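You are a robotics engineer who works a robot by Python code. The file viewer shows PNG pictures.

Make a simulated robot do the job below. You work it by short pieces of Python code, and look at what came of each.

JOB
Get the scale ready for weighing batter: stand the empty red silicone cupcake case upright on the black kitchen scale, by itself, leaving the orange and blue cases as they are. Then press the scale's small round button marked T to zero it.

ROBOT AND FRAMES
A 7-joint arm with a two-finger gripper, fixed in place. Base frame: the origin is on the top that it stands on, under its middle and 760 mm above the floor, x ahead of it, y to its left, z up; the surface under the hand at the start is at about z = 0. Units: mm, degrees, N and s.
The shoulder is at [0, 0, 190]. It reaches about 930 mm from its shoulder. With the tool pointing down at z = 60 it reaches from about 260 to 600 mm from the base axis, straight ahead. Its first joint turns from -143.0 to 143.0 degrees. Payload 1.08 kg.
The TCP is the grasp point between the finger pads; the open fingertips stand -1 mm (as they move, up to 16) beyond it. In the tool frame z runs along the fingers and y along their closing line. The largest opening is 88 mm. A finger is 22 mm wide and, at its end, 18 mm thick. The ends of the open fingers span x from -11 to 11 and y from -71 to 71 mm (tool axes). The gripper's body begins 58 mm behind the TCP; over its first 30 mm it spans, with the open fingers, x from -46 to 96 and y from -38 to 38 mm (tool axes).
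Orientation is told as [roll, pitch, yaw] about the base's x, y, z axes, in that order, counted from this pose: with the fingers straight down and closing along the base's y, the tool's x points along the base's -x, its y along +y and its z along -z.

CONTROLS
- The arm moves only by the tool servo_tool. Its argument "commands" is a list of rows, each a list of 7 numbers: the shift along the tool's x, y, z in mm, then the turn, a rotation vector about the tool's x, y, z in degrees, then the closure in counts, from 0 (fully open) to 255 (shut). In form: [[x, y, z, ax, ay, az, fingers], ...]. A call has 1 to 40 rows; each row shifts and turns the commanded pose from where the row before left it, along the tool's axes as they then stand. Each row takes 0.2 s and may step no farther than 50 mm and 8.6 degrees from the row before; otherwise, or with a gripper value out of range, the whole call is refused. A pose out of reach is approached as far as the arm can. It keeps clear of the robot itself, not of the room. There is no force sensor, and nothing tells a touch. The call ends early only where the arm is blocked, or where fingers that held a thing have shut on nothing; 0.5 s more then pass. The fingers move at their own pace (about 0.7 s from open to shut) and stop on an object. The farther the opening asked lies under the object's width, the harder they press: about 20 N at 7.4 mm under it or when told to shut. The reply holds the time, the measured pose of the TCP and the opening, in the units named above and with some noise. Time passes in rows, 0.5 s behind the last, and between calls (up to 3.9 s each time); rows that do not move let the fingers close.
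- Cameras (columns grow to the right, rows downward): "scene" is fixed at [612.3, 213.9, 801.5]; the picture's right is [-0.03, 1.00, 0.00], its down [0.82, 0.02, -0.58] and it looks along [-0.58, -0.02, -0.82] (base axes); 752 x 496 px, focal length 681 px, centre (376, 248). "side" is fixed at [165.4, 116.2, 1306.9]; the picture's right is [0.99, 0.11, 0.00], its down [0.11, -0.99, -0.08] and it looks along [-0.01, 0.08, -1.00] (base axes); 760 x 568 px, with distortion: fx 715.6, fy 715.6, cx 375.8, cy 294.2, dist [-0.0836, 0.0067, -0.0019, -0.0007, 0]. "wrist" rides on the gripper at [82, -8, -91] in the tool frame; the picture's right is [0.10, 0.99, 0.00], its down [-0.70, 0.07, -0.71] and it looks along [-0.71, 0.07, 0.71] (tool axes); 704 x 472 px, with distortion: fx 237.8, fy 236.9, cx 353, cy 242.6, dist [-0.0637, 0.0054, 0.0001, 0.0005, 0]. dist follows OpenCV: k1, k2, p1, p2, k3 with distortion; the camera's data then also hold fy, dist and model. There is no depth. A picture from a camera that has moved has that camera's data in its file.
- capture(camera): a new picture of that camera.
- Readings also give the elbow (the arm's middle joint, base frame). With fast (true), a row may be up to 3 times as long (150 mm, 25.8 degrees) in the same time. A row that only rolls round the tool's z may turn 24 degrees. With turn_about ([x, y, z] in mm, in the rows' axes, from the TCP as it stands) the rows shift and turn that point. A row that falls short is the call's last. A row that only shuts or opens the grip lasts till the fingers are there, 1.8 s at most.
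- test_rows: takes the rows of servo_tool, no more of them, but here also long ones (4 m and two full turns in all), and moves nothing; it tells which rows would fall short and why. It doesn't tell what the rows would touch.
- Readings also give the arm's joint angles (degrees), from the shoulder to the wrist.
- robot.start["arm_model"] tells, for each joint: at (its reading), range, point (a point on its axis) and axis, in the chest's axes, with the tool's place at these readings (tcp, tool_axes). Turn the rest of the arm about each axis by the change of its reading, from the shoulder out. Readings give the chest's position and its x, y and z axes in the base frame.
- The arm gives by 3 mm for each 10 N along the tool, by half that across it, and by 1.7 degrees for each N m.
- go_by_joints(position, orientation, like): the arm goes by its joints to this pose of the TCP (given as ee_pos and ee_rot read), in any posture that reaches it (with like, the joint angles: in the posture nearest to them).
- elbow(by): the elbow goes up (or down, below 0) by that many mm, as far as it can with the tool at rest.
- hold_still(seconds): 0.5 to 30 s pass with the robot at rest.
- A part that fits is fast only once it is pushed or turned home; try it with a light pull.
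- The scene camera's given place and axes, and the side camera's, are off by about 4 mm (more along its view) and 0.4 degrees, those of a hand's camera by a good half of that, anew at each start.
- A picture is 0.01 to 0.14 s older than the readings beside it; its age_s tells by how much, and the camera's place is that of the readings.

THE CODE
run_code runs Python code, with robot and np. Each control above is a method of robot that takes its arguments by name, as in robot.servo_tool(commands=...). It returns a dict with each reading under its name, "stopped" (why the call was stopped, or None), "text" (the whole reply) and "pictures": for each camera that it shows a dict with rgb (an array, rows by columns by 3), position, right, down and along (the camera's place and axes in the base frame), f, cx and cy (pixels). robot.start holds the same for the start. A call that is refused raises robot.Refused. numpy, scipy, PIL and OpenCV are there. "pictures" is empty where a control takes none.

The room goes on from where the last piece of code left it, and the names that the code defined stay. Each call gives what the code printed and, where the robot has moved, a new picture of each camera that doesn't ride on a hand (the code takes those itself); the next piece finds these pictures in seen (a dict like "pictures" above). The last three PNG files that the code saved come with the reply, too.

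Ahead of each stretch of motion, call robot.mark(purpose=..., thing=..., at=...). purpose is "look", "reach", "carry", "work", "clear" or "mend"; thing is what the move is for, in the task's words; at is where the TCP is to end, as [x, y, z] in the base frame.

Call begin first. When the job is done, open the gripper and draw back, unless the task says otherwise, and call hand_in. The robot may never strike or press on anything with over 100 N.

Request:
begin()

```text
The code runs in /workdir/runs/start0.
t: 0.0
ee_pos: [-66.2, 328.7, 255.5]
ee_rot: [0.1, 0.1, 0.0]
gripper_width: 87.9
joint angles: [-87.2, 3.3, -24.0, 27.8, 53.0, 22.2, 70.2]
elbow: [-118.8, 179.5, 566.2]
chest position: [-0.5, 0.8, 275.5]
chest axes: [[1.0, -0.0004, 0.0], [0.0004, 1.0, 0.0], [0.0, 0.0, 1.0]]
at 0 s; pictures: scene, side
```

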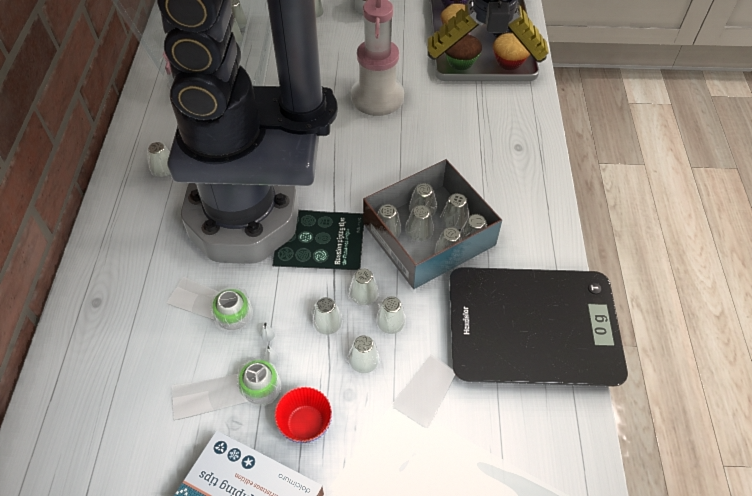

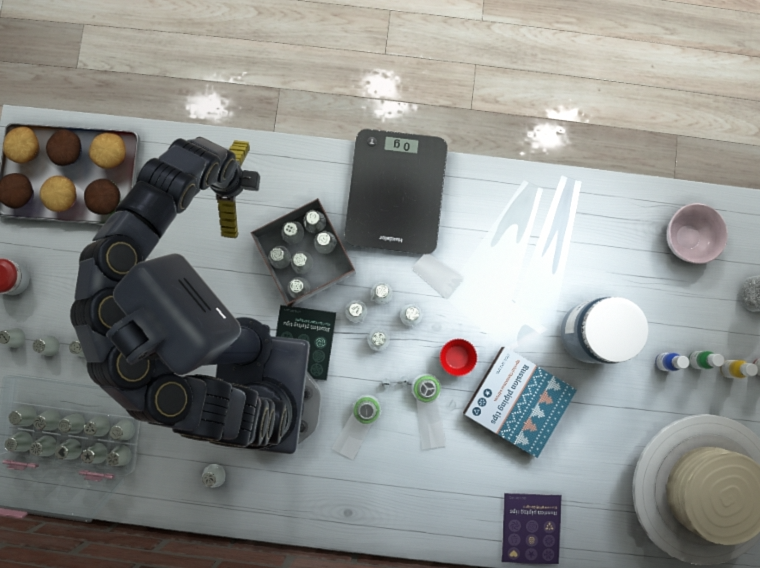

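```python
import cv2, json
from PIL import Image
print({k:v for k,v in robot.start.items() if k not in ('pictures',)})
P=robot.start['pictures']
for k,v in P.items(): print(k,{a:b for a,b in v.items() if a!='rgb'})
def crop(p,box,s,name):
    im=Image.fromarray(np.asarray(p['rgb']).astype('uint8')).crop(box)
    im=im.resize((int(im.width*s),int(im.height*s)),Image.BICUBIC); im.save(name)
crop(P['scene'],(230,340,380,480),7,'a.png')
crop(P['side'],(400,310,520,410),8,'b.png')
r=robot.capture(camera='wrist')
w=r['pictures']['wrist'];print({a:b for a,b in w.items() if a!='rgb'})
crop(w,(0,0,704,472),1.5,'c.png')
```

```text
{'stopped': None, 'text': 't: 0.0\nee_pos: [-66.2, 328.7, 255.5]\nee_rot: [0.1, 0.1, 0.0]\ngripper_width: 87.9\njoint angles: [-87.2, 3.3, -24.0, 27.8, 53.0, 22.2, 70.2]\nelbow: [-118.8, 179.5, 566.2]\nchest position: [-0.5, 0.8, 275.5]\nchest axes: [[1.0, -0.0004, 0.0], [0.0004, 1.0, 0.0], [0.0, 0.0, 1.0]]', 't': 0.0, 'ee_pos': [-66.2, 328.7, 255.5], 'ee_rot': [0.1, 0.1, 0.0], 'gripper_width': 87.9, 'joint angles': [-87.2, 3.3, -24.0, 27.8, 53.0, 22.2, 70.2], 'elbow': [-118.8, 179.5, 566.2], 'chest position': [-0.5, 0.8, 275.5], 'chest axes': [[1.0, -0.0004, 0.0], [0.0004, 1.0, 0.0], [0.0, 0.0, 1.0]], 'arm_model': {'at': [-87.19, 3.26, -24.02, 27.79, 52.96, 22.23, 70.21], 'range': [[-141.0, 141.0], [-24.0, 37.0], [-36.0, 36.0], [-17.0, 37.0], [-164.0, 164.0], [-39.0, 39.0], [-172.0, 172.0]], 'point': [[0.0, 0.0, -85.0], [0.5, 9.5, 111.7], [-21.4, 28.9, 217.4], [-121.3, 176.5, 290.4], [-103.8, 224.9, 268.2], [-66.7, 328.1, 155.0], [-66.7, 328.1, 95.0]], 'axis': [[0.0, 0.0, -1.0], [-2.9964, 0.1471, 0.0], [0.0967, 1.9686, -0.3397], [-2.6959, -0.3735, -2.9313], [0.3111, 0.8639, -0.3962], [-2.8225, 1.0166, 0.0002], [-0.0002, -0.0004, -1.0]], 'slides': [False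, False, False, False, False, False, False], 'tcp': [-66.7, 328.0, -19.9], 'tool_axes': [[-1.0, 0.0003, 0.0002], [0.0003, 1.0, -0.0004], [-0.0002, -0.0004, -1.0]]}}
scene {'position': array([612.3, 213.9, 801.5]), 'right': array([-0.0277,  0.9996,  0.    ]), 'down': array([ 0.8165,  0.0226, -0.5769]), 'along': array([-0.5766, -0.016 , -0.8168]), 'f': 681.4, 'cx': 376.0, 'cy': 248.0, 'age_s': 0.02}
wrist {'position': array([-147.8,  319.5,  346.2]), 'right': array([-1.010e-01,  9.949e-01, -9.000e-04]), 'down': array([0.7024, 0.0719, 0.7082]), 'along': array([ 0.7046,  0.0708, -0.7061]), 'f': 237.8, 'cx': 353.0, 'cy': 242.6, 'fy': 236.9, 'dist': array([-0.0637,  0.0054,  0.0001,  0.0005,  0.    ]), 'model': 'radial', 'age_s': 0.031}
side {'position': array([ 165.4,  116.2, 1306.9]), 'right': array([0.9936, 0.1132, 0.    ]), 'down': array([ 0.1128, -0.9901, -0.0839]), 'along': array([-0.0095,  0.0834, -0.9965]), 'f': 715.6, 'cx': 375.8, 'cy': 294.2, 'fy': 715.6, 'dist': array([-0.0836,  0.0067, -0.0019, -0.0007,  0.    ]), 'model': 'radial', 'age_s': 0.035}
{'position': array([-147.8,  319.5,  346.2]), 'right': array([-1.010e-01,  9.949e-01, -9.000e-04]), 'down': array([0.7024, 0.0719, 0.7082]), 'along': array([ 0.7046,  0.0708, -0.7061]), 'f': 237.8, 'cx': 353.0, 'cy': 242.6, 'fy': 236.9, 'dist': array([-0.0637,  0.0054,  0.0001,  0.0005,  0.    ]), 'model': 'radial', 'age_s': 0.031}
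at 0 s; pictures: a.png, b.png, c.png
```

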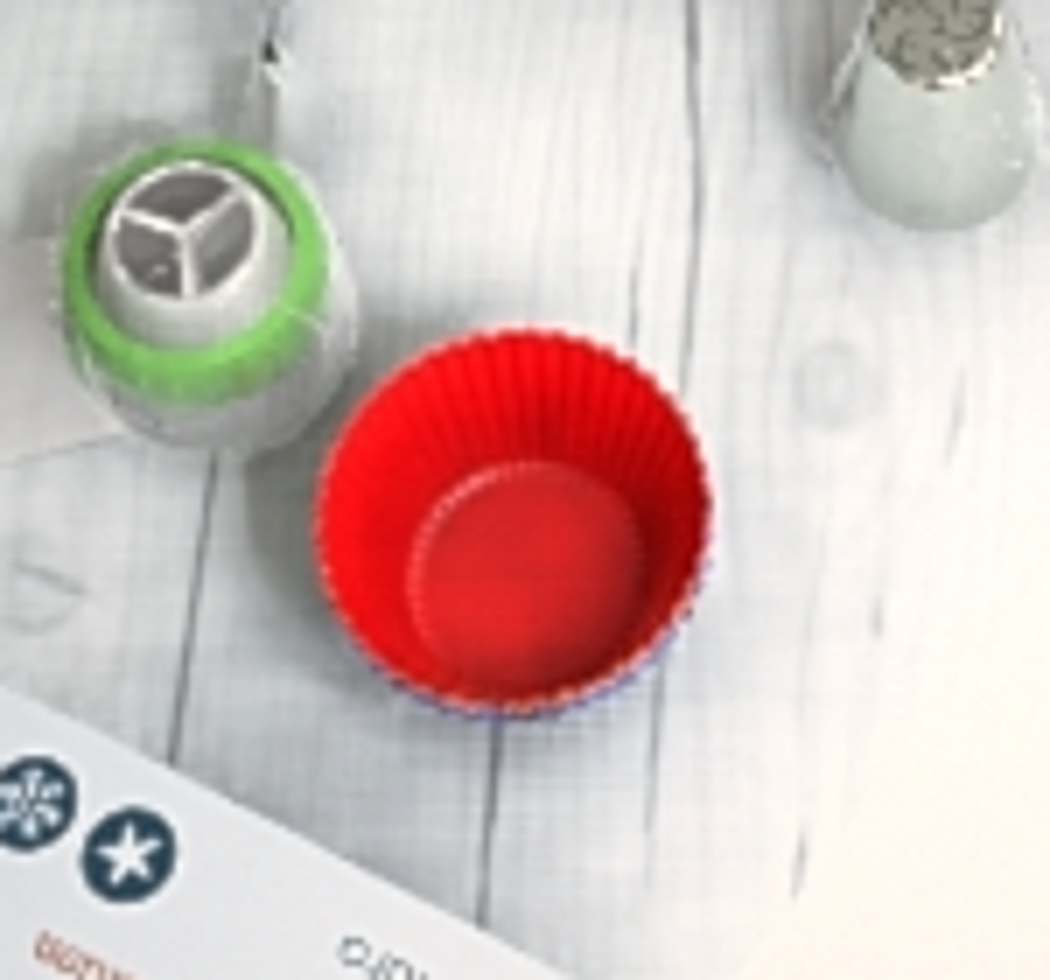

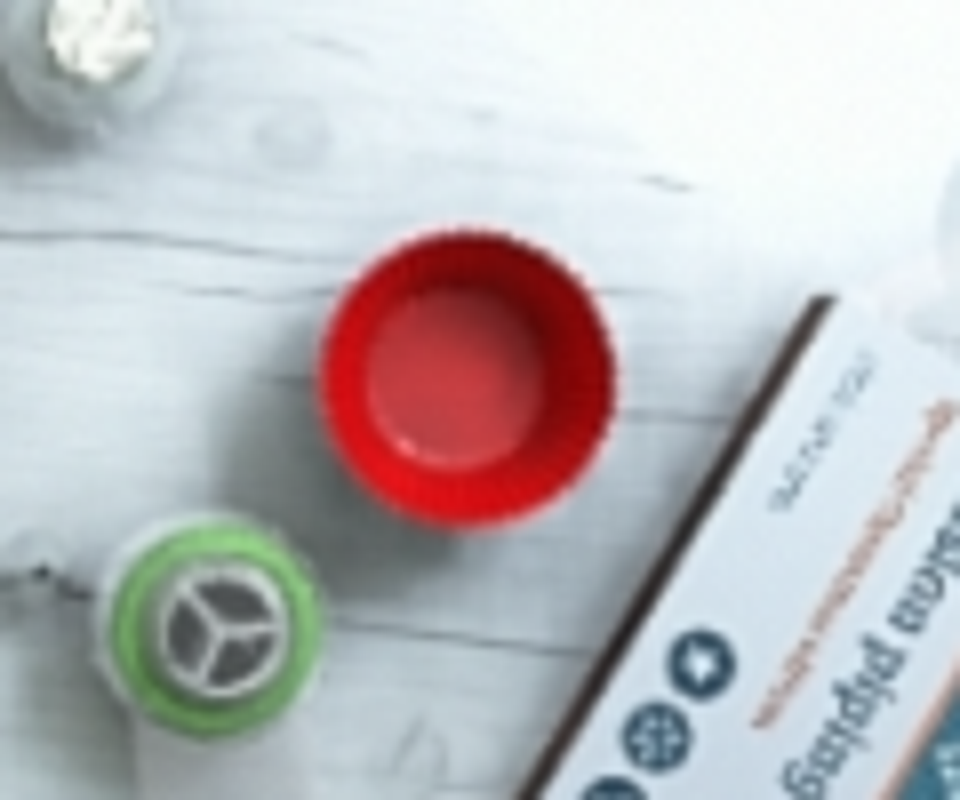

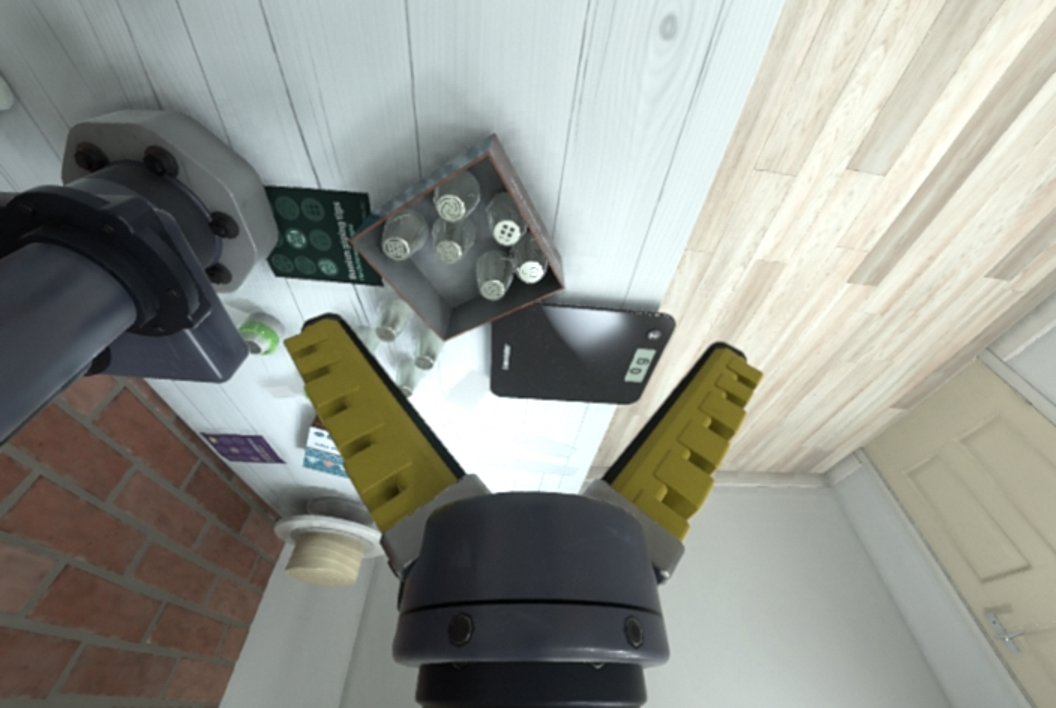

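```python
def ray(p,u,v):
    K=np.array([[p['f'],0,p['cx']],[0,p.get('fy',p['f']),p['cy']],[0,0,1]])
    d=np.array(p.get('dist',np.zeros(5)),float)
    x,y=cv2.undistortPointsIter(np.array([[[u,v]]],float),K,d,None,None,(3,100,1e-9))[0,0]
    r=p['right']*x+p['down']*y+p['along']
    return np.array(p['position'],float),r/np.linalg.norm(r)
def onz(p,u,v,z):
    o,r=ray(p,u,v); return o+r*(z-o[2])/r[2]
def proj(p,X):
    X=np.atleast_2d(X)-p['position']
    c=np.stack([X@p['right'],X@p['down'],X@p['along']],1)
    K=np.array([[p['f'],0,p['cx']],[0,p.get('fy',p['f']),p['cy']],[0,0,1]])
    d=np.array(p.get('dist',np.zeros(5)),float)
    return cv2.projectPoints(c,np.zeros(3),np.zeros(3),K,d)[0][:,0]
def tri(obs):
    A=np.zeros((3,3));b=np.zeros(3);R=[]
    for p,u,v in obs:
        o,r=ray(p,u,v);M=np.eye(3)-np.outer(r,r);A+=M;b+=M@o;R.append((M,o))
    X=np.linalg.solve(A,b);return X,[float(np.linalg.norm(M@(X-o))) for M,o in R]
def avg(cam,n=8):
    L=[robot.capture(camera=cam)['pictures'][cam] for i in range(n)]
    p=dict(L[0]);p['rgb']=np.mean([np.asarray(l['rgb'],float) for l in L],0)
    for k in ('position','right','down','along'): p[k]=np.mean([l[k] for l in L],0)
    return p
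S0=avg('scene');D0=avg('side');W0=avg('wrist')
print(tri([(S0,230+513/7-.5,340+520/7-.5),(D0,400+468/8-.5,310+379/8-.5)]))
print(tri([(S0,230+526/7-.5,340+578/7-.5),(D0,400+455/8-.5,310+379/8-.5)]))
crop(S0,(268,380,340,450),14,'a.png')
crop(S0,(440,255,640,400),5,'b.png')
crop(D0,(330,115,460,265),7,'c.png')
```

```text
(array([311.7495718 , 123.96946819,  37.04144458]), [4.3701177562453735, 4.370117756245418])
(array([311.81556558, 123.89890622,  10.82536984]), [4.360489744463769, 4.360489744463746])
at 0 s; pictures: a.png, b.png, c.png
```

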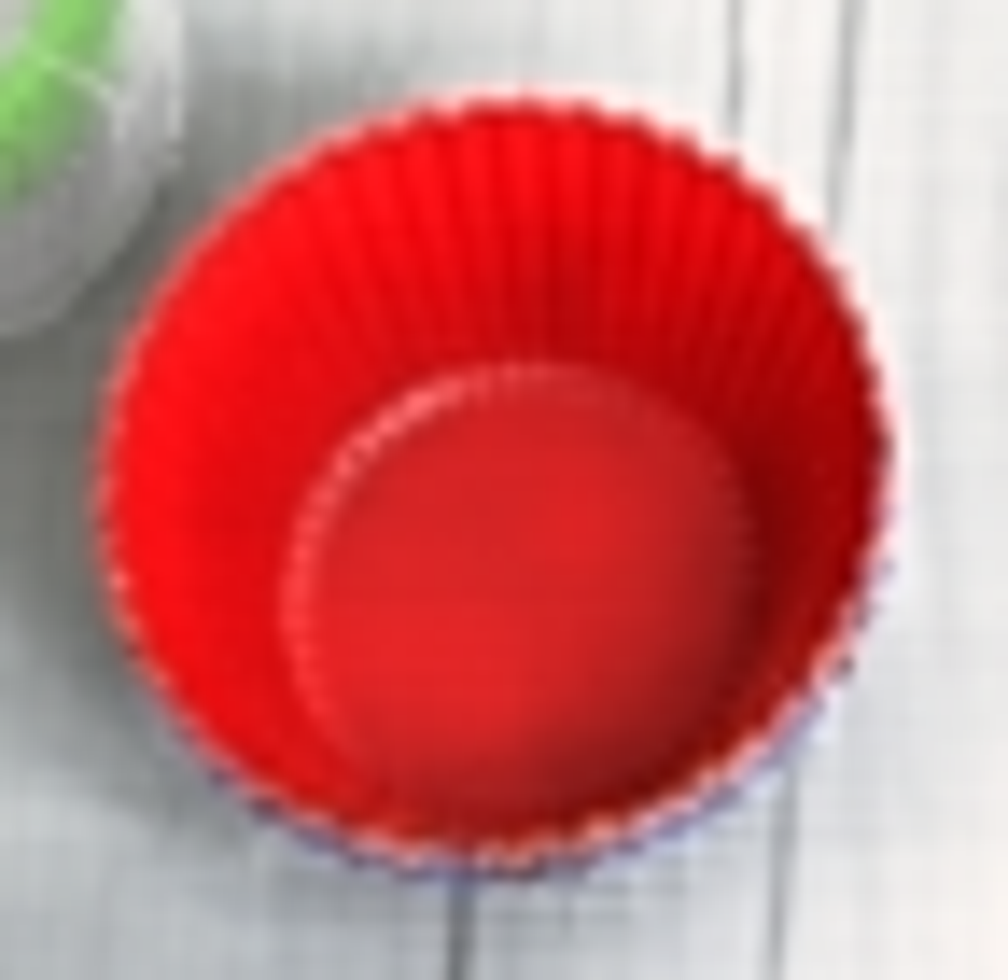

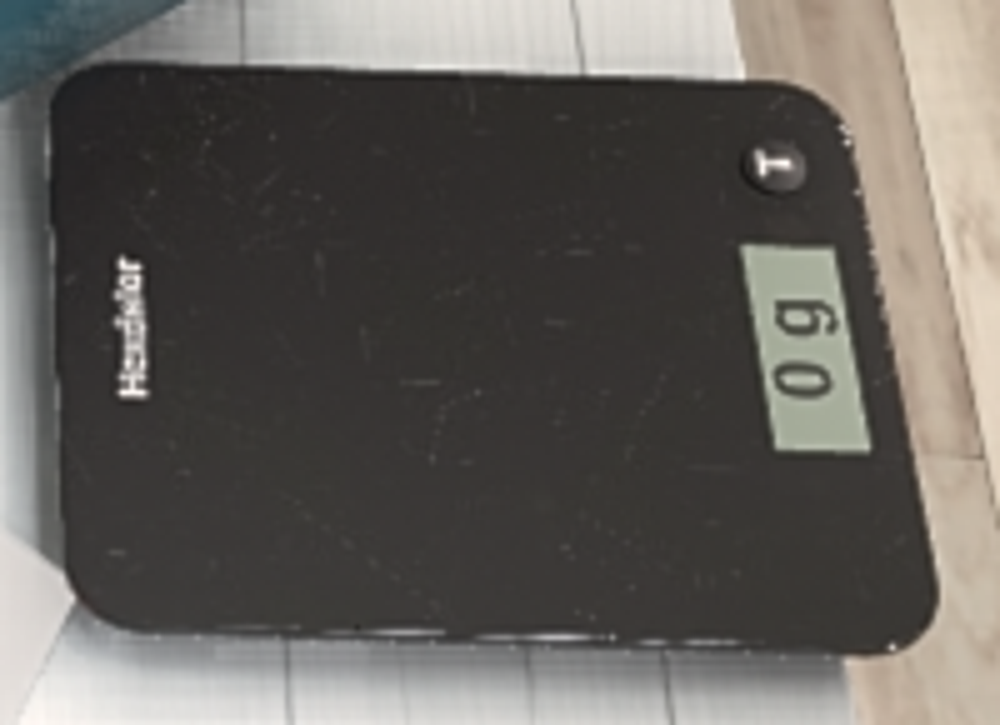

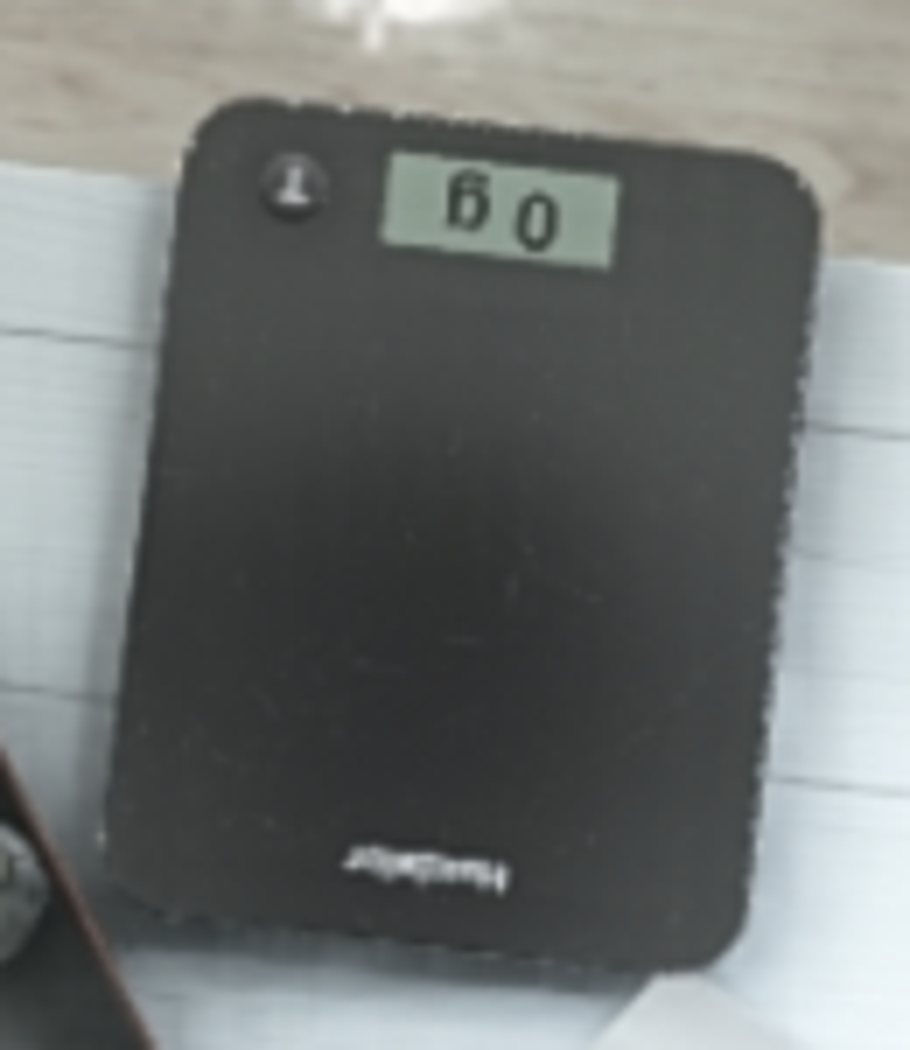

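```python
crop(W0,(180,195,340,365),6,'a.png')
crop(W0,(380,195,540,375),6,'b.png')
crop(S0,(410,0,570,100),6,'c.png')
```

```text
at 0 s; pictures: a.png, b.png, c.png
```

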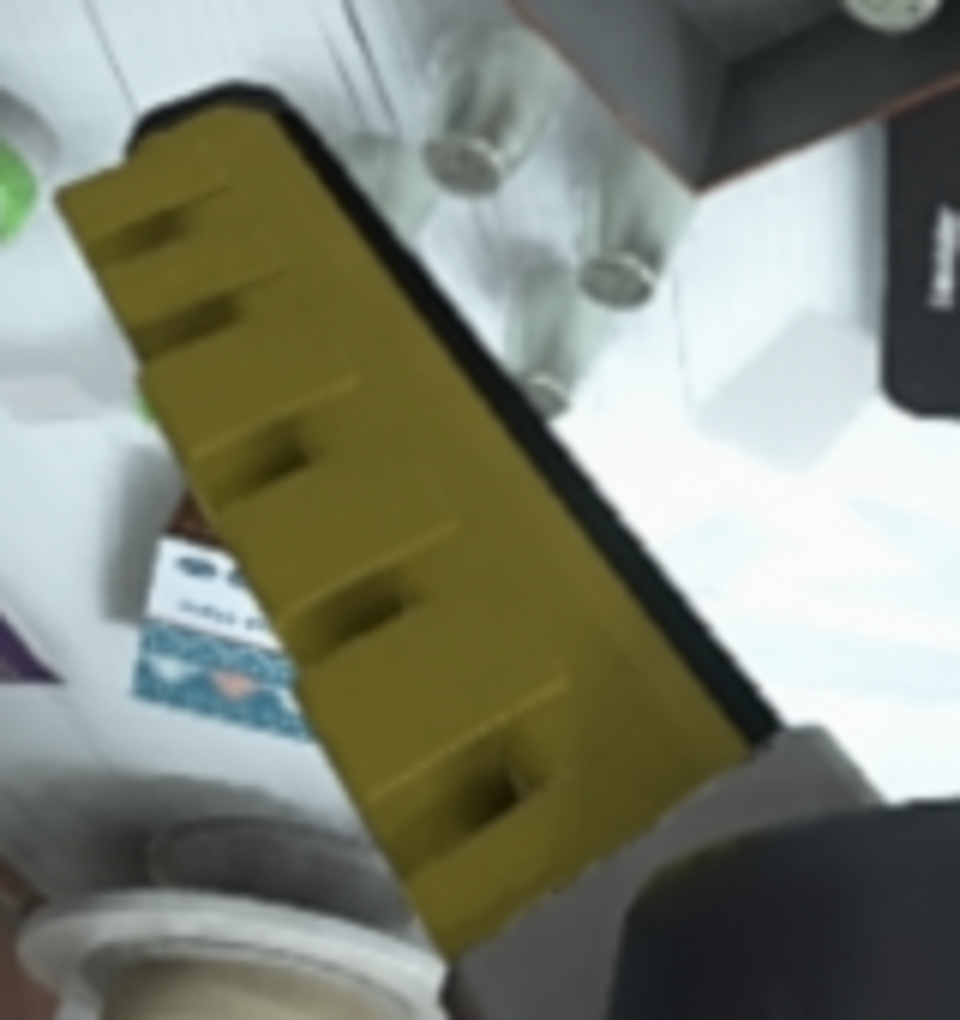

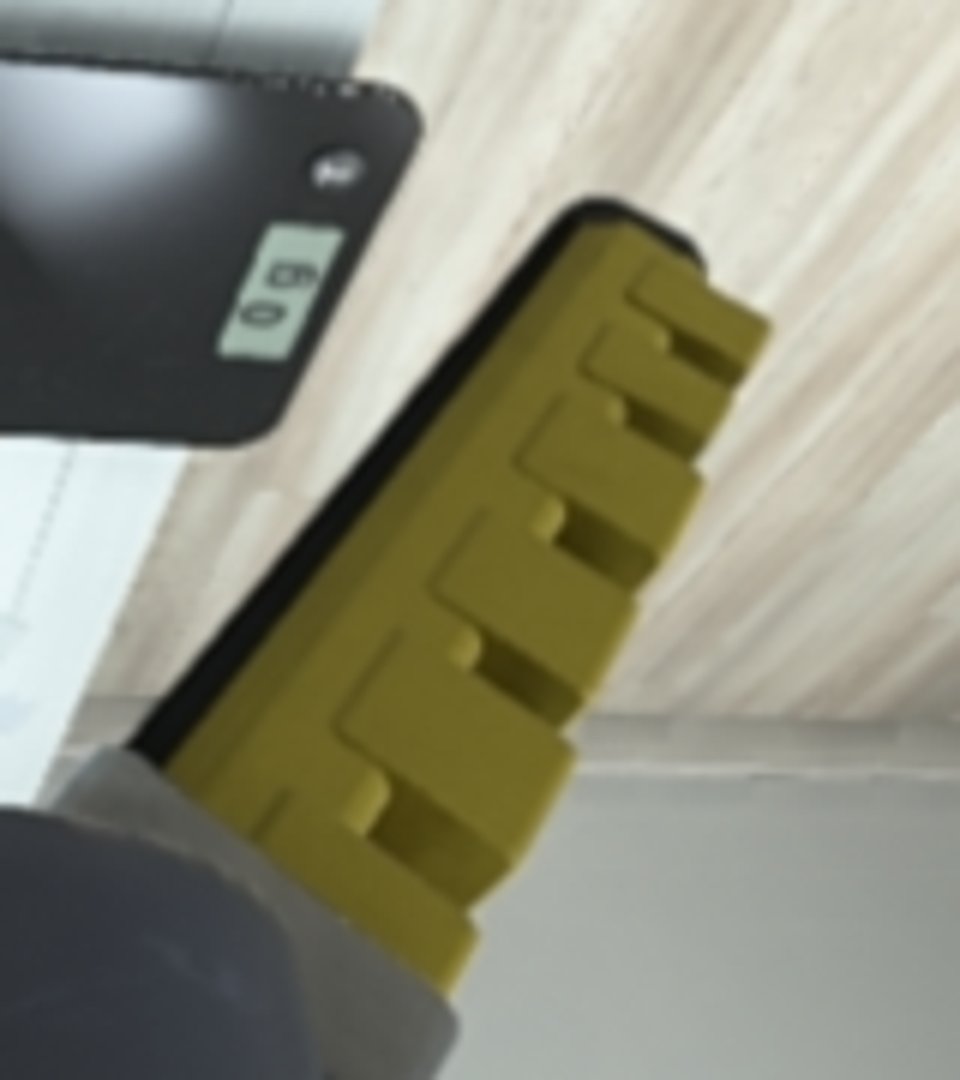

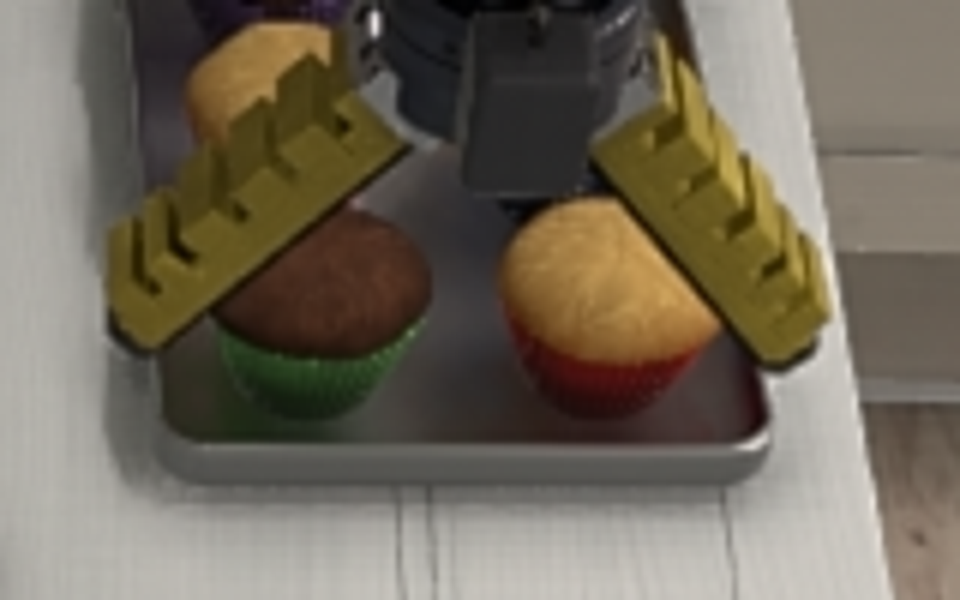

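```python
from scipy.spatial.transform import Rotation as Ro
R0=np.diag([-1.,1,-1])
def Rof(rpy): return Ro.from_euler('xyz',rpy,degrees=True).as_matrix()@R0
def rpyof(R): return Ro.from_matrix(R@R0.T).as_euler('xyz',degrees=True)
def state(n=8):
    L=[robot.capture(camera='wrist') for i in range(n)]
    return L
L=state(); print(L[0]['text']); print(L[0].keys())
for l in L: print(l.get('ee_pos'),l.get('ee_rot'),l.get('gripper_width'),l['pictures']['wrist']['position'],l['pictures']['wrist']['along'])
tcp=np.array(robot.start['ee_pos']);Rt=Rof(robot.start['ee_rot'])
WT=dict(W0);WT['position']=Rt.T@(W0['position']-tcp)
for k in('right','down','along'):WT[k]=Rt.T@W0[k]
print({k:WT[k] for k in('position','right','down','along')})
def onx(p,u,v,x):
    o,r=ray(p,u,v); return o+r*(x-o[0])/r[0]
for nm,(ox,oy),pts in(('L',(180,195),[(280,97),(240,82),(140,120),(55,195),(785,722),(545,420)]),('R',(380,195),[(565,210),(605,197),(698,248),(772,325),(130,745),(350,475)])):
    for u,v in pts:
        print(nm,u,v,[onx(WT,ox+u/6-.5,oy+v/6-.5,x).round(1) for x in(11,8)])
```

```text
taken
dict_keys(['stopped', 'text', 'taken', 'pictures'])
None None None [-147.8  319.5  346.2] [ 0.7046  0.0708 -0.7061]
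None None None [-147.8  319.5  346.2] [ 0.7046  0.0708 -0.7061]
None None None [-147.8  319.5  346.2] [ 0.7046  0.0708 -0.7061]
None None None [-147.8  319.5  346.2] [ 0.7046  0.0708 -0.7061]
None None None [-147.8  319.5  346.2] [ 0.7046  0.0708 -0.7061]
None None None [-147.8  319.5  346.2] [ 0.7046  0.0708 -0.7061]
None None None [-147.8  319.5  346.2] [ 0.7046  0.0708 -0.7061]
None None None [-147.8  319.5  346.2] [ 0.7046  0.0708 -0.7061]
{'position': array([ 81.758177  ,  -9.04193351, -90.57336216]), 'right': array([0.10099828, 0.99489661, 0.0028127 ]), 'down': array([-0.70116289,  0.07313807, -0.70929827]), 'along': array([-0.7058313 ,  0.06956966,  0.70499166])}
L 280 97 [array([ 11. , -60.4,  -5.3]), array([  8. , -62.6,  -1.6])]
L 240 82 [array([ 11. , -64.1,  -3.8]), array([  8. , -66.4,  -0.1])]
L 140 120 [array([ 11. , -69.5,  -9.1]), array([  8. , -72. ,  -5.7])]
L 55 195 [array([ 11. , -71.6, -17.8]), array([  8. , -74.3, -14.7])]
L 785 722 [array([ 11. , -15.7, -53.9]), array([  8. , -15.9, -52.4])]
L 545 420 [array([ 11. , -32.9, -34.6]), array([  8. , -34. , -32.2])]
R 565 210 [array([11. , 57.6, -4.6]), array([ 8. , 60.4, -1. ])]
R 605 197 [array([11. , 62. , -2.5]), array([ 8. , 65. ,  1.3])]
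R 698 248 [array([11., 68., -8.]), array([ 8. , 71.3, -4.5])]
R 772 325 [array([ 11. ,  70.5, -16.4]), array([  8. ,  73.9, -13.3])]
R 130 745 [array([ 11. ,  14. , -53.7]), array([  8. ,  14.9, -52.1])]
R 350 475 [array([ 11. ,  31.5, -33.7]), array([  8. ,  33.3, -31.3])]
at 0 s; pictures: none, as the robot has not moved
```

```python
crop(S0,(260,130,580,390),3.5,'a.png')
crop(D0,(240,130,460,360),4.5,'b.png')
crop(W0,(160,0,480,280),3.5,'c.png')
```

```text
at 0 s; pictures: a.png, b.png, c.png
```

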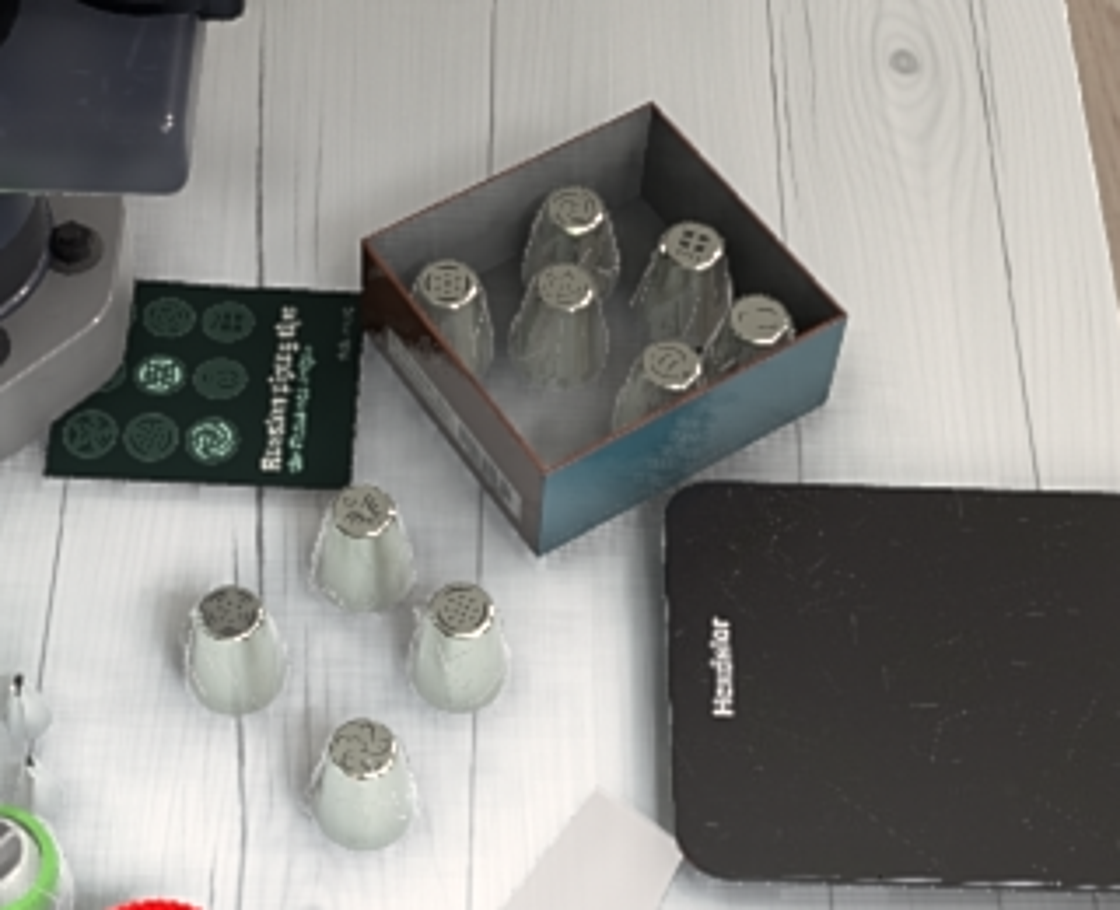

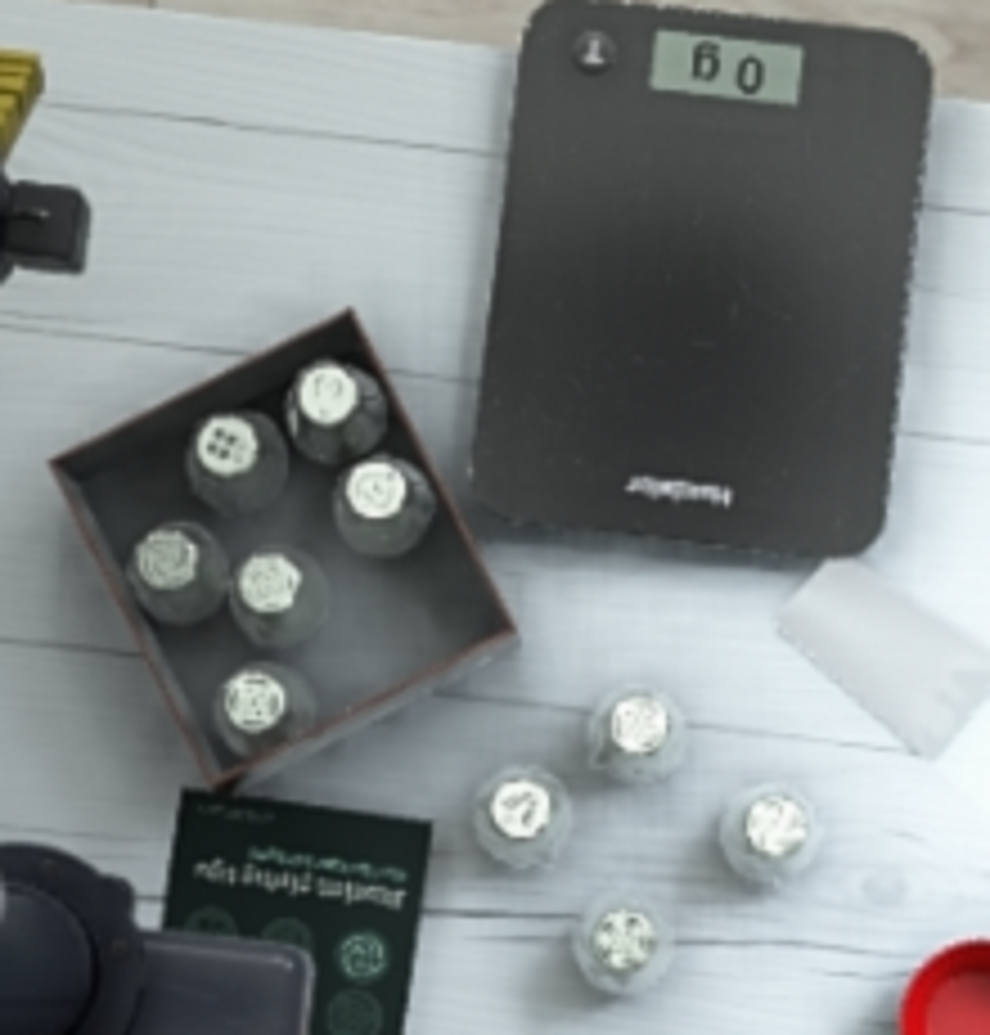

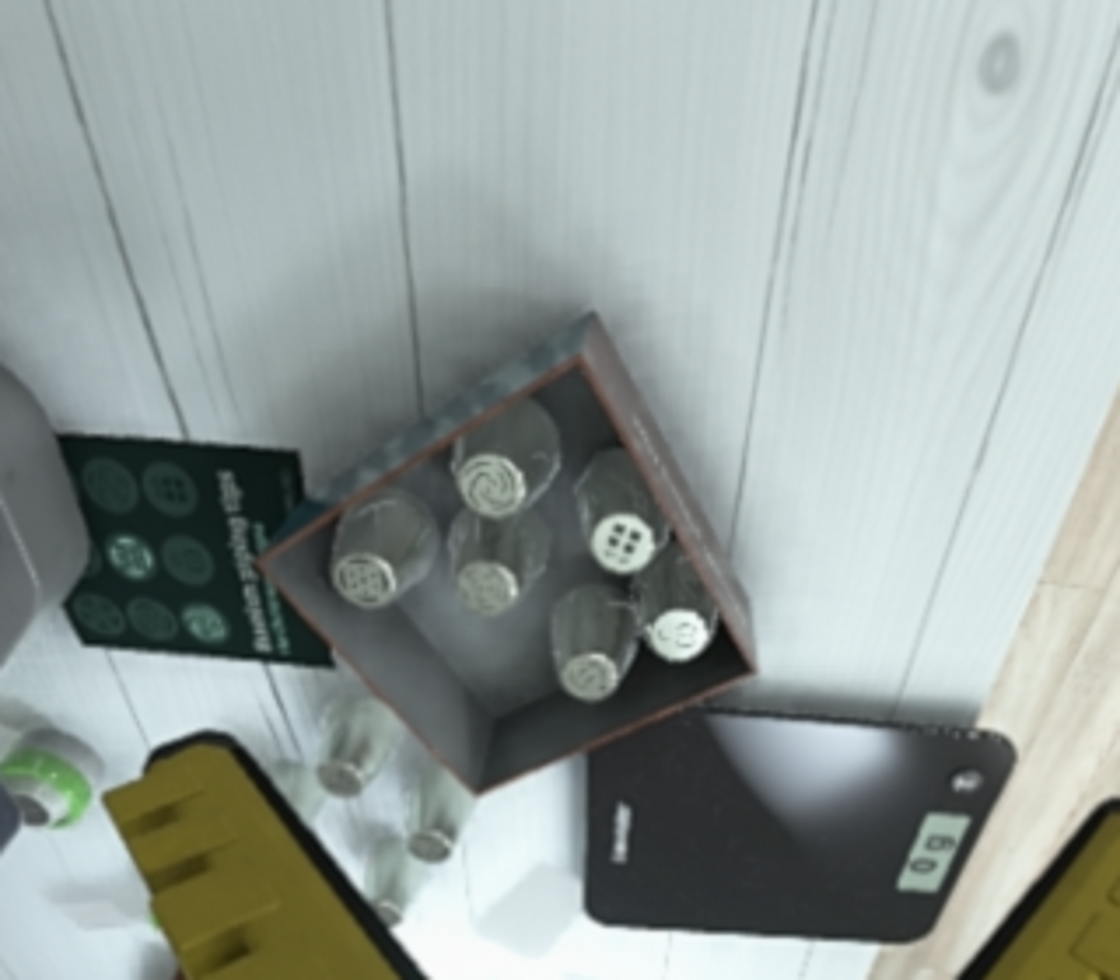

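```python
from scipy.optimize import least_squares
def cv(o,s): return lambda u,v:(o[0]+u/s-.5,o[1]+v/s-.5)
s1=cv((260,130),3.5);d1=cv((240,130),4.5);w1=cv((160,0),3.5)
s2=cv((440,255),5);d2=cv((330,115),7);w2=cv((380,195),6)
s3=cv((230,340),7);d3=cv((400,310),8)
F={
'bA':dict(S=s1(652,103),D=d1(52,462),W0=w1(581,358)),
'bB':dict(S=s1(845,316),D=d1(350,311),W0=w1(756,673)),
'bC':dict(S=s1(545,474),D=d1(514,631),W0=w1(478,795)),
'bD':dict(S=s1(364,241),D=d1(215,783),W0=w1(259,565)),
't1':dict(S=s1(575,208),D=d1(165,558),W0=w1(490,484)),
't2':dict(S=s1(693,243),D=d1(226,444),W0=w1(623,542)),
't3':dict(S=s1(760,318),D=d1(327,392),W0=w1(678,634)),
't4':dict(S=s1(671,364),D=d1(375,488),W0=w1(588,676)),
't5':dict(S=s1(566,286),D=d1(269,582),W0=w1(487,586)),
't6':dict(S=s1(450,283),D=d1(254,703),W0=w1(364,579)),
'u1':dict(S=s1(363,511),D=d1(520,808),W0=w1(340,777)),
'u2':dict(S=s1(462,609),D=d1(638,724),W0=w1(429,845)),
'u3':dict(S=s1(362,747),D=d1(774,825)),
'u4':dict(S=s1(231,611),D=d1(624,939)),
'c1':dict(S=s1(211,440),D=d1(361,955),W0=w1(205,623),z=0.5),
'c2':dict(S=s1(159,373),W0=w1(130,555),z=0.5),
'k1':dict(S=s1(903,62),W0=w1(998,64),z=0),
'k2':dict(S=s3(836,382),D=d3(293,136),z=0),
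'T':dict(S=s2(775,163),D=d2(294,184),W0=w2(337,170)),
'e1':dict(S=s2(741,245),D=d2(381,243),W0=w2(270,223)),
'e2':dict(S=s2(834,248),D=d2(391,151),W0=w2(345,228)),
'e3':dict(S=s2(872,453),D=d2(621,176),W0=w2(287,361)),
'e4':dict(S=s2(776,450),D=d2(612,270),W0=w2(217,356)),
'cp':dict(S=s3(183,230),D=d3(220,631)),
'rim':dict(S=s3(513,517),D=d3(468,379)),
'bot':dict(S=s3(526,572),D=d3(455,379)),
}
CAM=dict(S=S0,D=D0,W0=W0);TOOL=dict(W0=Rt)
def adj(p,dp,dr):
    q=dict(p);M=Ro.from_rotvec(dr,degrees=True).as_matrix();q['position']=p['position']+dp
    for k in('right','down','along'):q[k]=M@p[k]
    return q
def bundle():
    names=list(F);ws=[c for c in CAM if c[0]=='W']
    X0=[tri([(CAM[c],*F[n][c]) for c in F[n] if c!='z'])[0] for n in names]
    n0=18+6*len(ws)
    def cams(x):
        C=dict(S=adj(S0,x[0:3],x[3:6]),D=adj(D0,x[6:9],x[9:12]))
        for i,c in enumerate(ws):
            e=x[18+6*i:24+6*i];C[c]=adj(CAM[c],TOOL[c]@x[12:15]+e[:3],TOOL[c]@x[15:18]+e[3:])
        return C
    def res(x):
        C=cams(x);r=list(x[:n0]/np.array([3.5]*3+[.3]*3+[3.5]*3+[.3]*3+[1.8]*3+[.2]*3+([.4]*3+[.1]*3)*len(ws)))
        X=x[n0:].reshape(-1,3)
        for n,p in zip(names,X):
            for c in F[n]:
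                if c=='z':r.append((p[2]-F[n]['z'])/.4)
                else:r+=list((proj(C[c],p)[0]-F[n][c])/.35)
        return np.array(r)
    s=least_squares(res,np.r_[np.zeros(n0),np.ravel(X0)],loss='soft_l1')
    print('rms',np.sqrt(np.mean(s.fun**2)));print(s.x[:n0].reshape(-1,6).round(2))
    return cams(s.x),dict(zip(names,s.x[n0:].reshape(-1,3))),s.x[:18]
C,X,cal=bundle()
for n in X:print(n,X[n].round(1))
print('edge',onz(C['D'],*d2(170,175),0),onz(C['D'],*d2(830,258),0),onz(C['S'],*s2(745,70),0),onz(C['S'],*s2(850,680),0),onz(C['W0'],*w2(360,60),0))
zs=X['e1'][2]
print('scale',[onz(C['D'],*d2(*q),zs).round(1) for q in[(190,90),(828,160),(742,978),(98,908)]])
```

```text
rms 0.540733819903249
[[ 2.1  -1.52 -0.97  0.49  0.04  0.37]
 [ 0.39 -1.24 -0.25 -0.22 -0.13  0.25]
 [ 0.61  0.73  0.68 -0.26  0.02  0.16]
 [-0.03  0.03 -0.03  0.04  0.   -0.03]]
bA [-75.5 298.2  57.4]
bB [ 34.1 371.4  57.2]
bC [112.9 253.4  55.4]
bD [  4.1 180.3  56.9]
t1 [-27.9 266.2  44.4]
t2 [-10.4 314.6  45. ]
t3 [ 27.  339.7  44.6]
t4 [ 50.8 303.6  44.1]
t5 [ 13.2 262.4  43.5]
t6 [ 13.7 214.7  44. ]
u1 [122.  185.   39.6]
u2 [164.2 223.5  40.4]
u3 [222.9 189.6  41.9]
u4 [169.5 138.7  42.6]
c1 [ 64.9 120.5   0.6]
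c2 [32.4 96.   0.7]
k1 [-1.610e+02  4.212e+02 -2.000e-01]
k2 [ 2.729e+02  1.736e+02 -1.000e-01]
T [114.2 498.6  17.6]
e1 [139.2 486.1  15.5]
e2 [139.  511.   15.4]
e3 [200.4 511.   16.6]
e4 [200.6 486.1  16.5]
cp [265.5  61.   37.6]
rim [314.1 122.7  34.8]
bot [314.  122.8   9.7]
edge [ 80.90377261 502.35900558   0.        ] [258.53164028 500.82963564   0.        ] [7.19831044e+01 5.01221910e+02 1.13686838e-13] [256.09960568 500.76836741   0.        ] [ 85.33108751 500.2857899    0.        ]
scale [array([ 84.4, 521.3,  15.5]), array([254.1, 522.6,  15.5]), array([255.3, 303.1,  15.5]), array([ 86.8, 301.6,  15.5])]
at 0 s; pictures: none, as the robot has not moved
```

```python
cmdP=np.array(robot.start['ee_pos'],float);cmdR=Rof(robot.start['ee_rot']);cmdG=0
def rows_for(path):
    p,R=cmdP.copy(),cmdR.copy();rows=[]
    for q,Q,g in path:
        rows.append([*map(float,R.T@(q-p)),*map(float,Ro.from_matrix(R.T@Q).as_rotvec(degrees=True)),int(round(g))]);p,R=np.array(q,float),Q
    return rows
def go(path):
    global cmdP,cmdR,cmdG,last
    last=robot.servo_tool(commands=rows_for(path));cmdP,cmdR,cmdG=np.array(path[-1][0],float),path[-1][1],path[-1][2]
    print(last['text'],last['stopped']);return last
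from math import comb
def bez(ctrl,n,R1=None,g1=None,gspan=(0,1)):
    pts=np.array([cmdP]+list(ctrl),float);m=len(pts)-1;t=np.linspace(0,1,400)
    B=sum(comb(m,i)*((1-t)**(m-i)*t**i)[:,None]*pts[i] for i in range(m+1))
    s=np.r_[0,np.cumsum(np.linalg.norm(np.diff(B,axis=0),axis=1))];s/=s[-1]
    R1=cmdR if R1 is None else R1;g1=cmdG if g1 is None else g1
    rv=Ro.from_matrix(cmdR.T@R1).as_rotvec();out=[]
    for i in range(1,n+1):
        u=i/n;e=u*u*(3-2*u)
        gg=np.clip((u-gspan[0])/(gspan[1]-gspan[0]),0,1)
        out.append((np.array([np.interp(e,s,B[:,k]) for k in range(3)]),cmdR@Ro.from_rotvec(rv*e).as_matrix(),cmdG+(g1-cmdG)*gg))
    return out
path=bez([(130,365,255),(314,123,220),(314,122.7,68)],18,R1=R0,g1=80,gspan=(6/18,10/18))
t=robot.test_rows(commands=rows_for(path));print(t['text'])
print(np.round(rows_for(path),1))
```

```text
would fall short: row 5, 6, 8, 9, 10, 11, 12, 13, 14, 15, 16, 17, 18 (row 5: the arm would meet the robot's body; short by 32.0 mm and 0.0 degrees; another posture of the arm reaches the last pose)
[[ -4.7   0.8   0.    0.   -0.   -0.    0. ]
 [-13.3   1.8   0.1   0.   -0.   -0.    0. ]
 [-21.    1.1   0.4   0.   -0.   -0.    0. ]
 [-27.6  -1.4   1.    0.   -0.   -0.    0. ]
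 [-32.5  -5.6   2.    0.   -0.   -0.    0. ]
 [-35.7 -10.7   3.4   0.   -0.   -0.    0. ]
 [-37.1 -16.    5.2   0.   -0.   -0.   20. ]
 [-36.9 -20.5   7.4   0.   -0.   -0.   40. ]
 [-35.5 -23.9   9.9   0.   -0.   -0.   60. ]
 [-33.1 -26.   12.7   0.   -0.   -0.   80. ]
 [-29.8 -26.4  15.8   0.   -0.   -0.   80. ]
 [-25.6 -25.1  19.2   0.   -0.   -0.   80. ]
 [-20.4 -21.8  22.4   0.   -0.   -0.   80. ]
 [-14.4 -16.6  24.6   0.   -0.   -0.   80. ]
 [ -8.3 -10.1  24.3   0.   -0.   -0.   80. ]
 [ -3.5  -4.4  20.3   0.   -0.   -0.   80. ]
 [ -0.9  -1.1  13.4   0.   -0.   -0.   80. ]
 [ -0.1  -0.1   4.7   0.   -0.   -0.   80. ]]
at 0 s; pictures: scene, side
```

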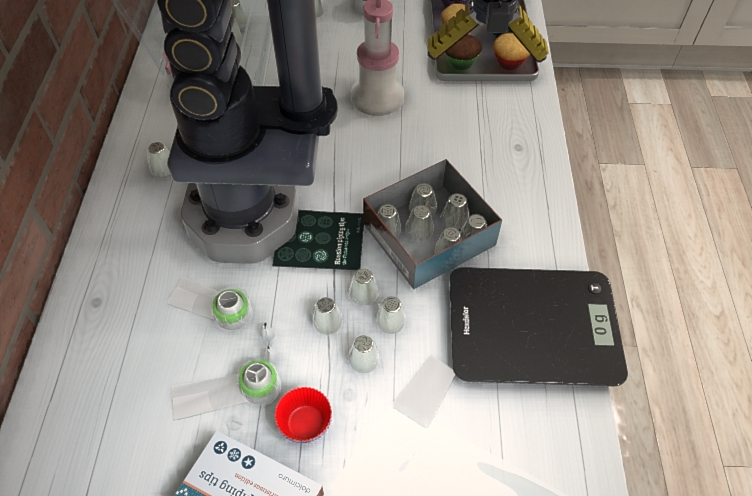

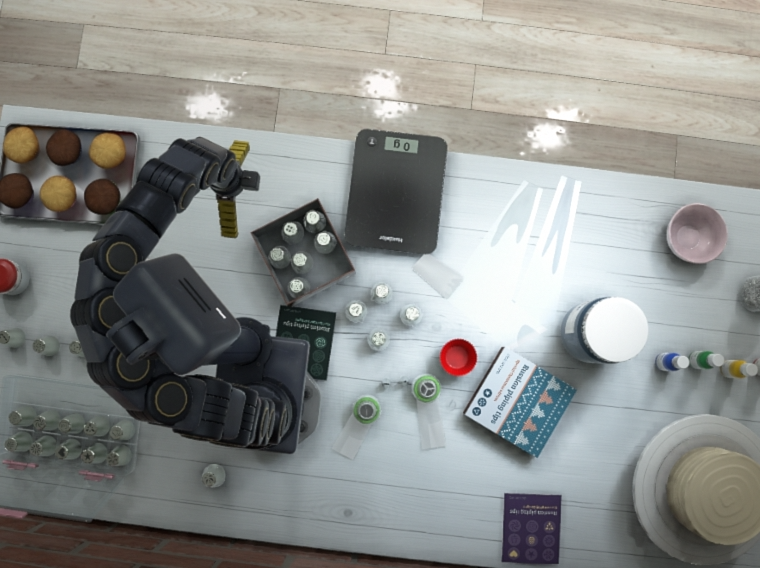

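```python
import time
def test(wps,pr=True):
    path=[(np.array(w[:3],float),Rof(w[3:6]) if len(w)>3 else R0,cmdG) for w in wps]
    t0=time.time()
    try: t=robot.test_rows(commands=rows_for(path))
    except robot.Refused as e: print('refused',e);return None
    if pr:print(wps,'\n  ->',t['text'],round(time.time()-t0,1))
    return t
t=test([(100,500,200),(350,350,150),(314,123,68)]);print({k:v for k,v in t.items() if k!='pictures'})
test([(0,560,250),(200,560,250),(450,350,200),(314,123,68)])
test([(0,330,130),(150,300,130),(314,123,100)])
test([(0,330,400),(150,300,400),(314,123,300),(314,123,68)])
test([(170,400,100),(114,495,60)])
crop(S0,(120,0,380,280),3.5,'a.png')
crop(D0,(50,110,350,470),3,'b.png')
crop(W0,(0,40,240,330),3.5,'c.png')
```

```text
[(100, 500, 200), (350, 350, 150), (314, 123, 68)] 
  -> would fall short: row 1, 2, 3 (row 1: the arm would meet the robot's body; short by 219.0 mm and 0.0 degrees; another posture of the arm reaches the last pose) 0.4
{'stopped': None, 'text': "would fall short: row 1, 2, 3 (row 1: the arm would meet the robot's body; short by 219.0 mm and 0.0 degrees; another posture of the arm reaches the last pose)", 'would fall short': "row 1, 2, 3 (row 1: the arm would meet the robot's body; short by 219.0 mm and 0.0 degrees; another posture of the arm reaches the last pose)"}
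[(0, 560, 250), (200, 560, 250), (450, 350, 200), (314, 123, 68)] 
  -> would fall short: row 1, 2, 3, 4 (row 1: the arm would meet the robot's body; short by 217.0 mm and 0.0 degrees; another posture of the arm reaches the last pose) 0.6
[(0, 330, 130), (150, 300, 130), (314, 123, 100)] 
  -> would fall short: row 1, 2, 3 (row 1: the arm would meet the robot's body; short by 93.0 mm and 0.0 degrees; another posture of the arm reaches the last pose) 0.2
[(0, 330, 400), (150, 300, 400), (314, 123, 300), (314, 123, 68)] 
  -> would fall short: row 2, 3, 4 (row 2: the arm would meet the robot's body; short by 154.0 mm and 0.0 degrees; another posture of the arm reaches the last pose) 0.3
[(170, 400, 100), (114, 495, 60)] 
  -> would fall short: row 1, 2 (row 1: the arm would meet the robot's body; short by 254.0 mm and 0.0 degrees; another posture of the arm reaches the last pose) 0.2
at 0 s; pictures: scene, side, a.png, b.png, c.png
```

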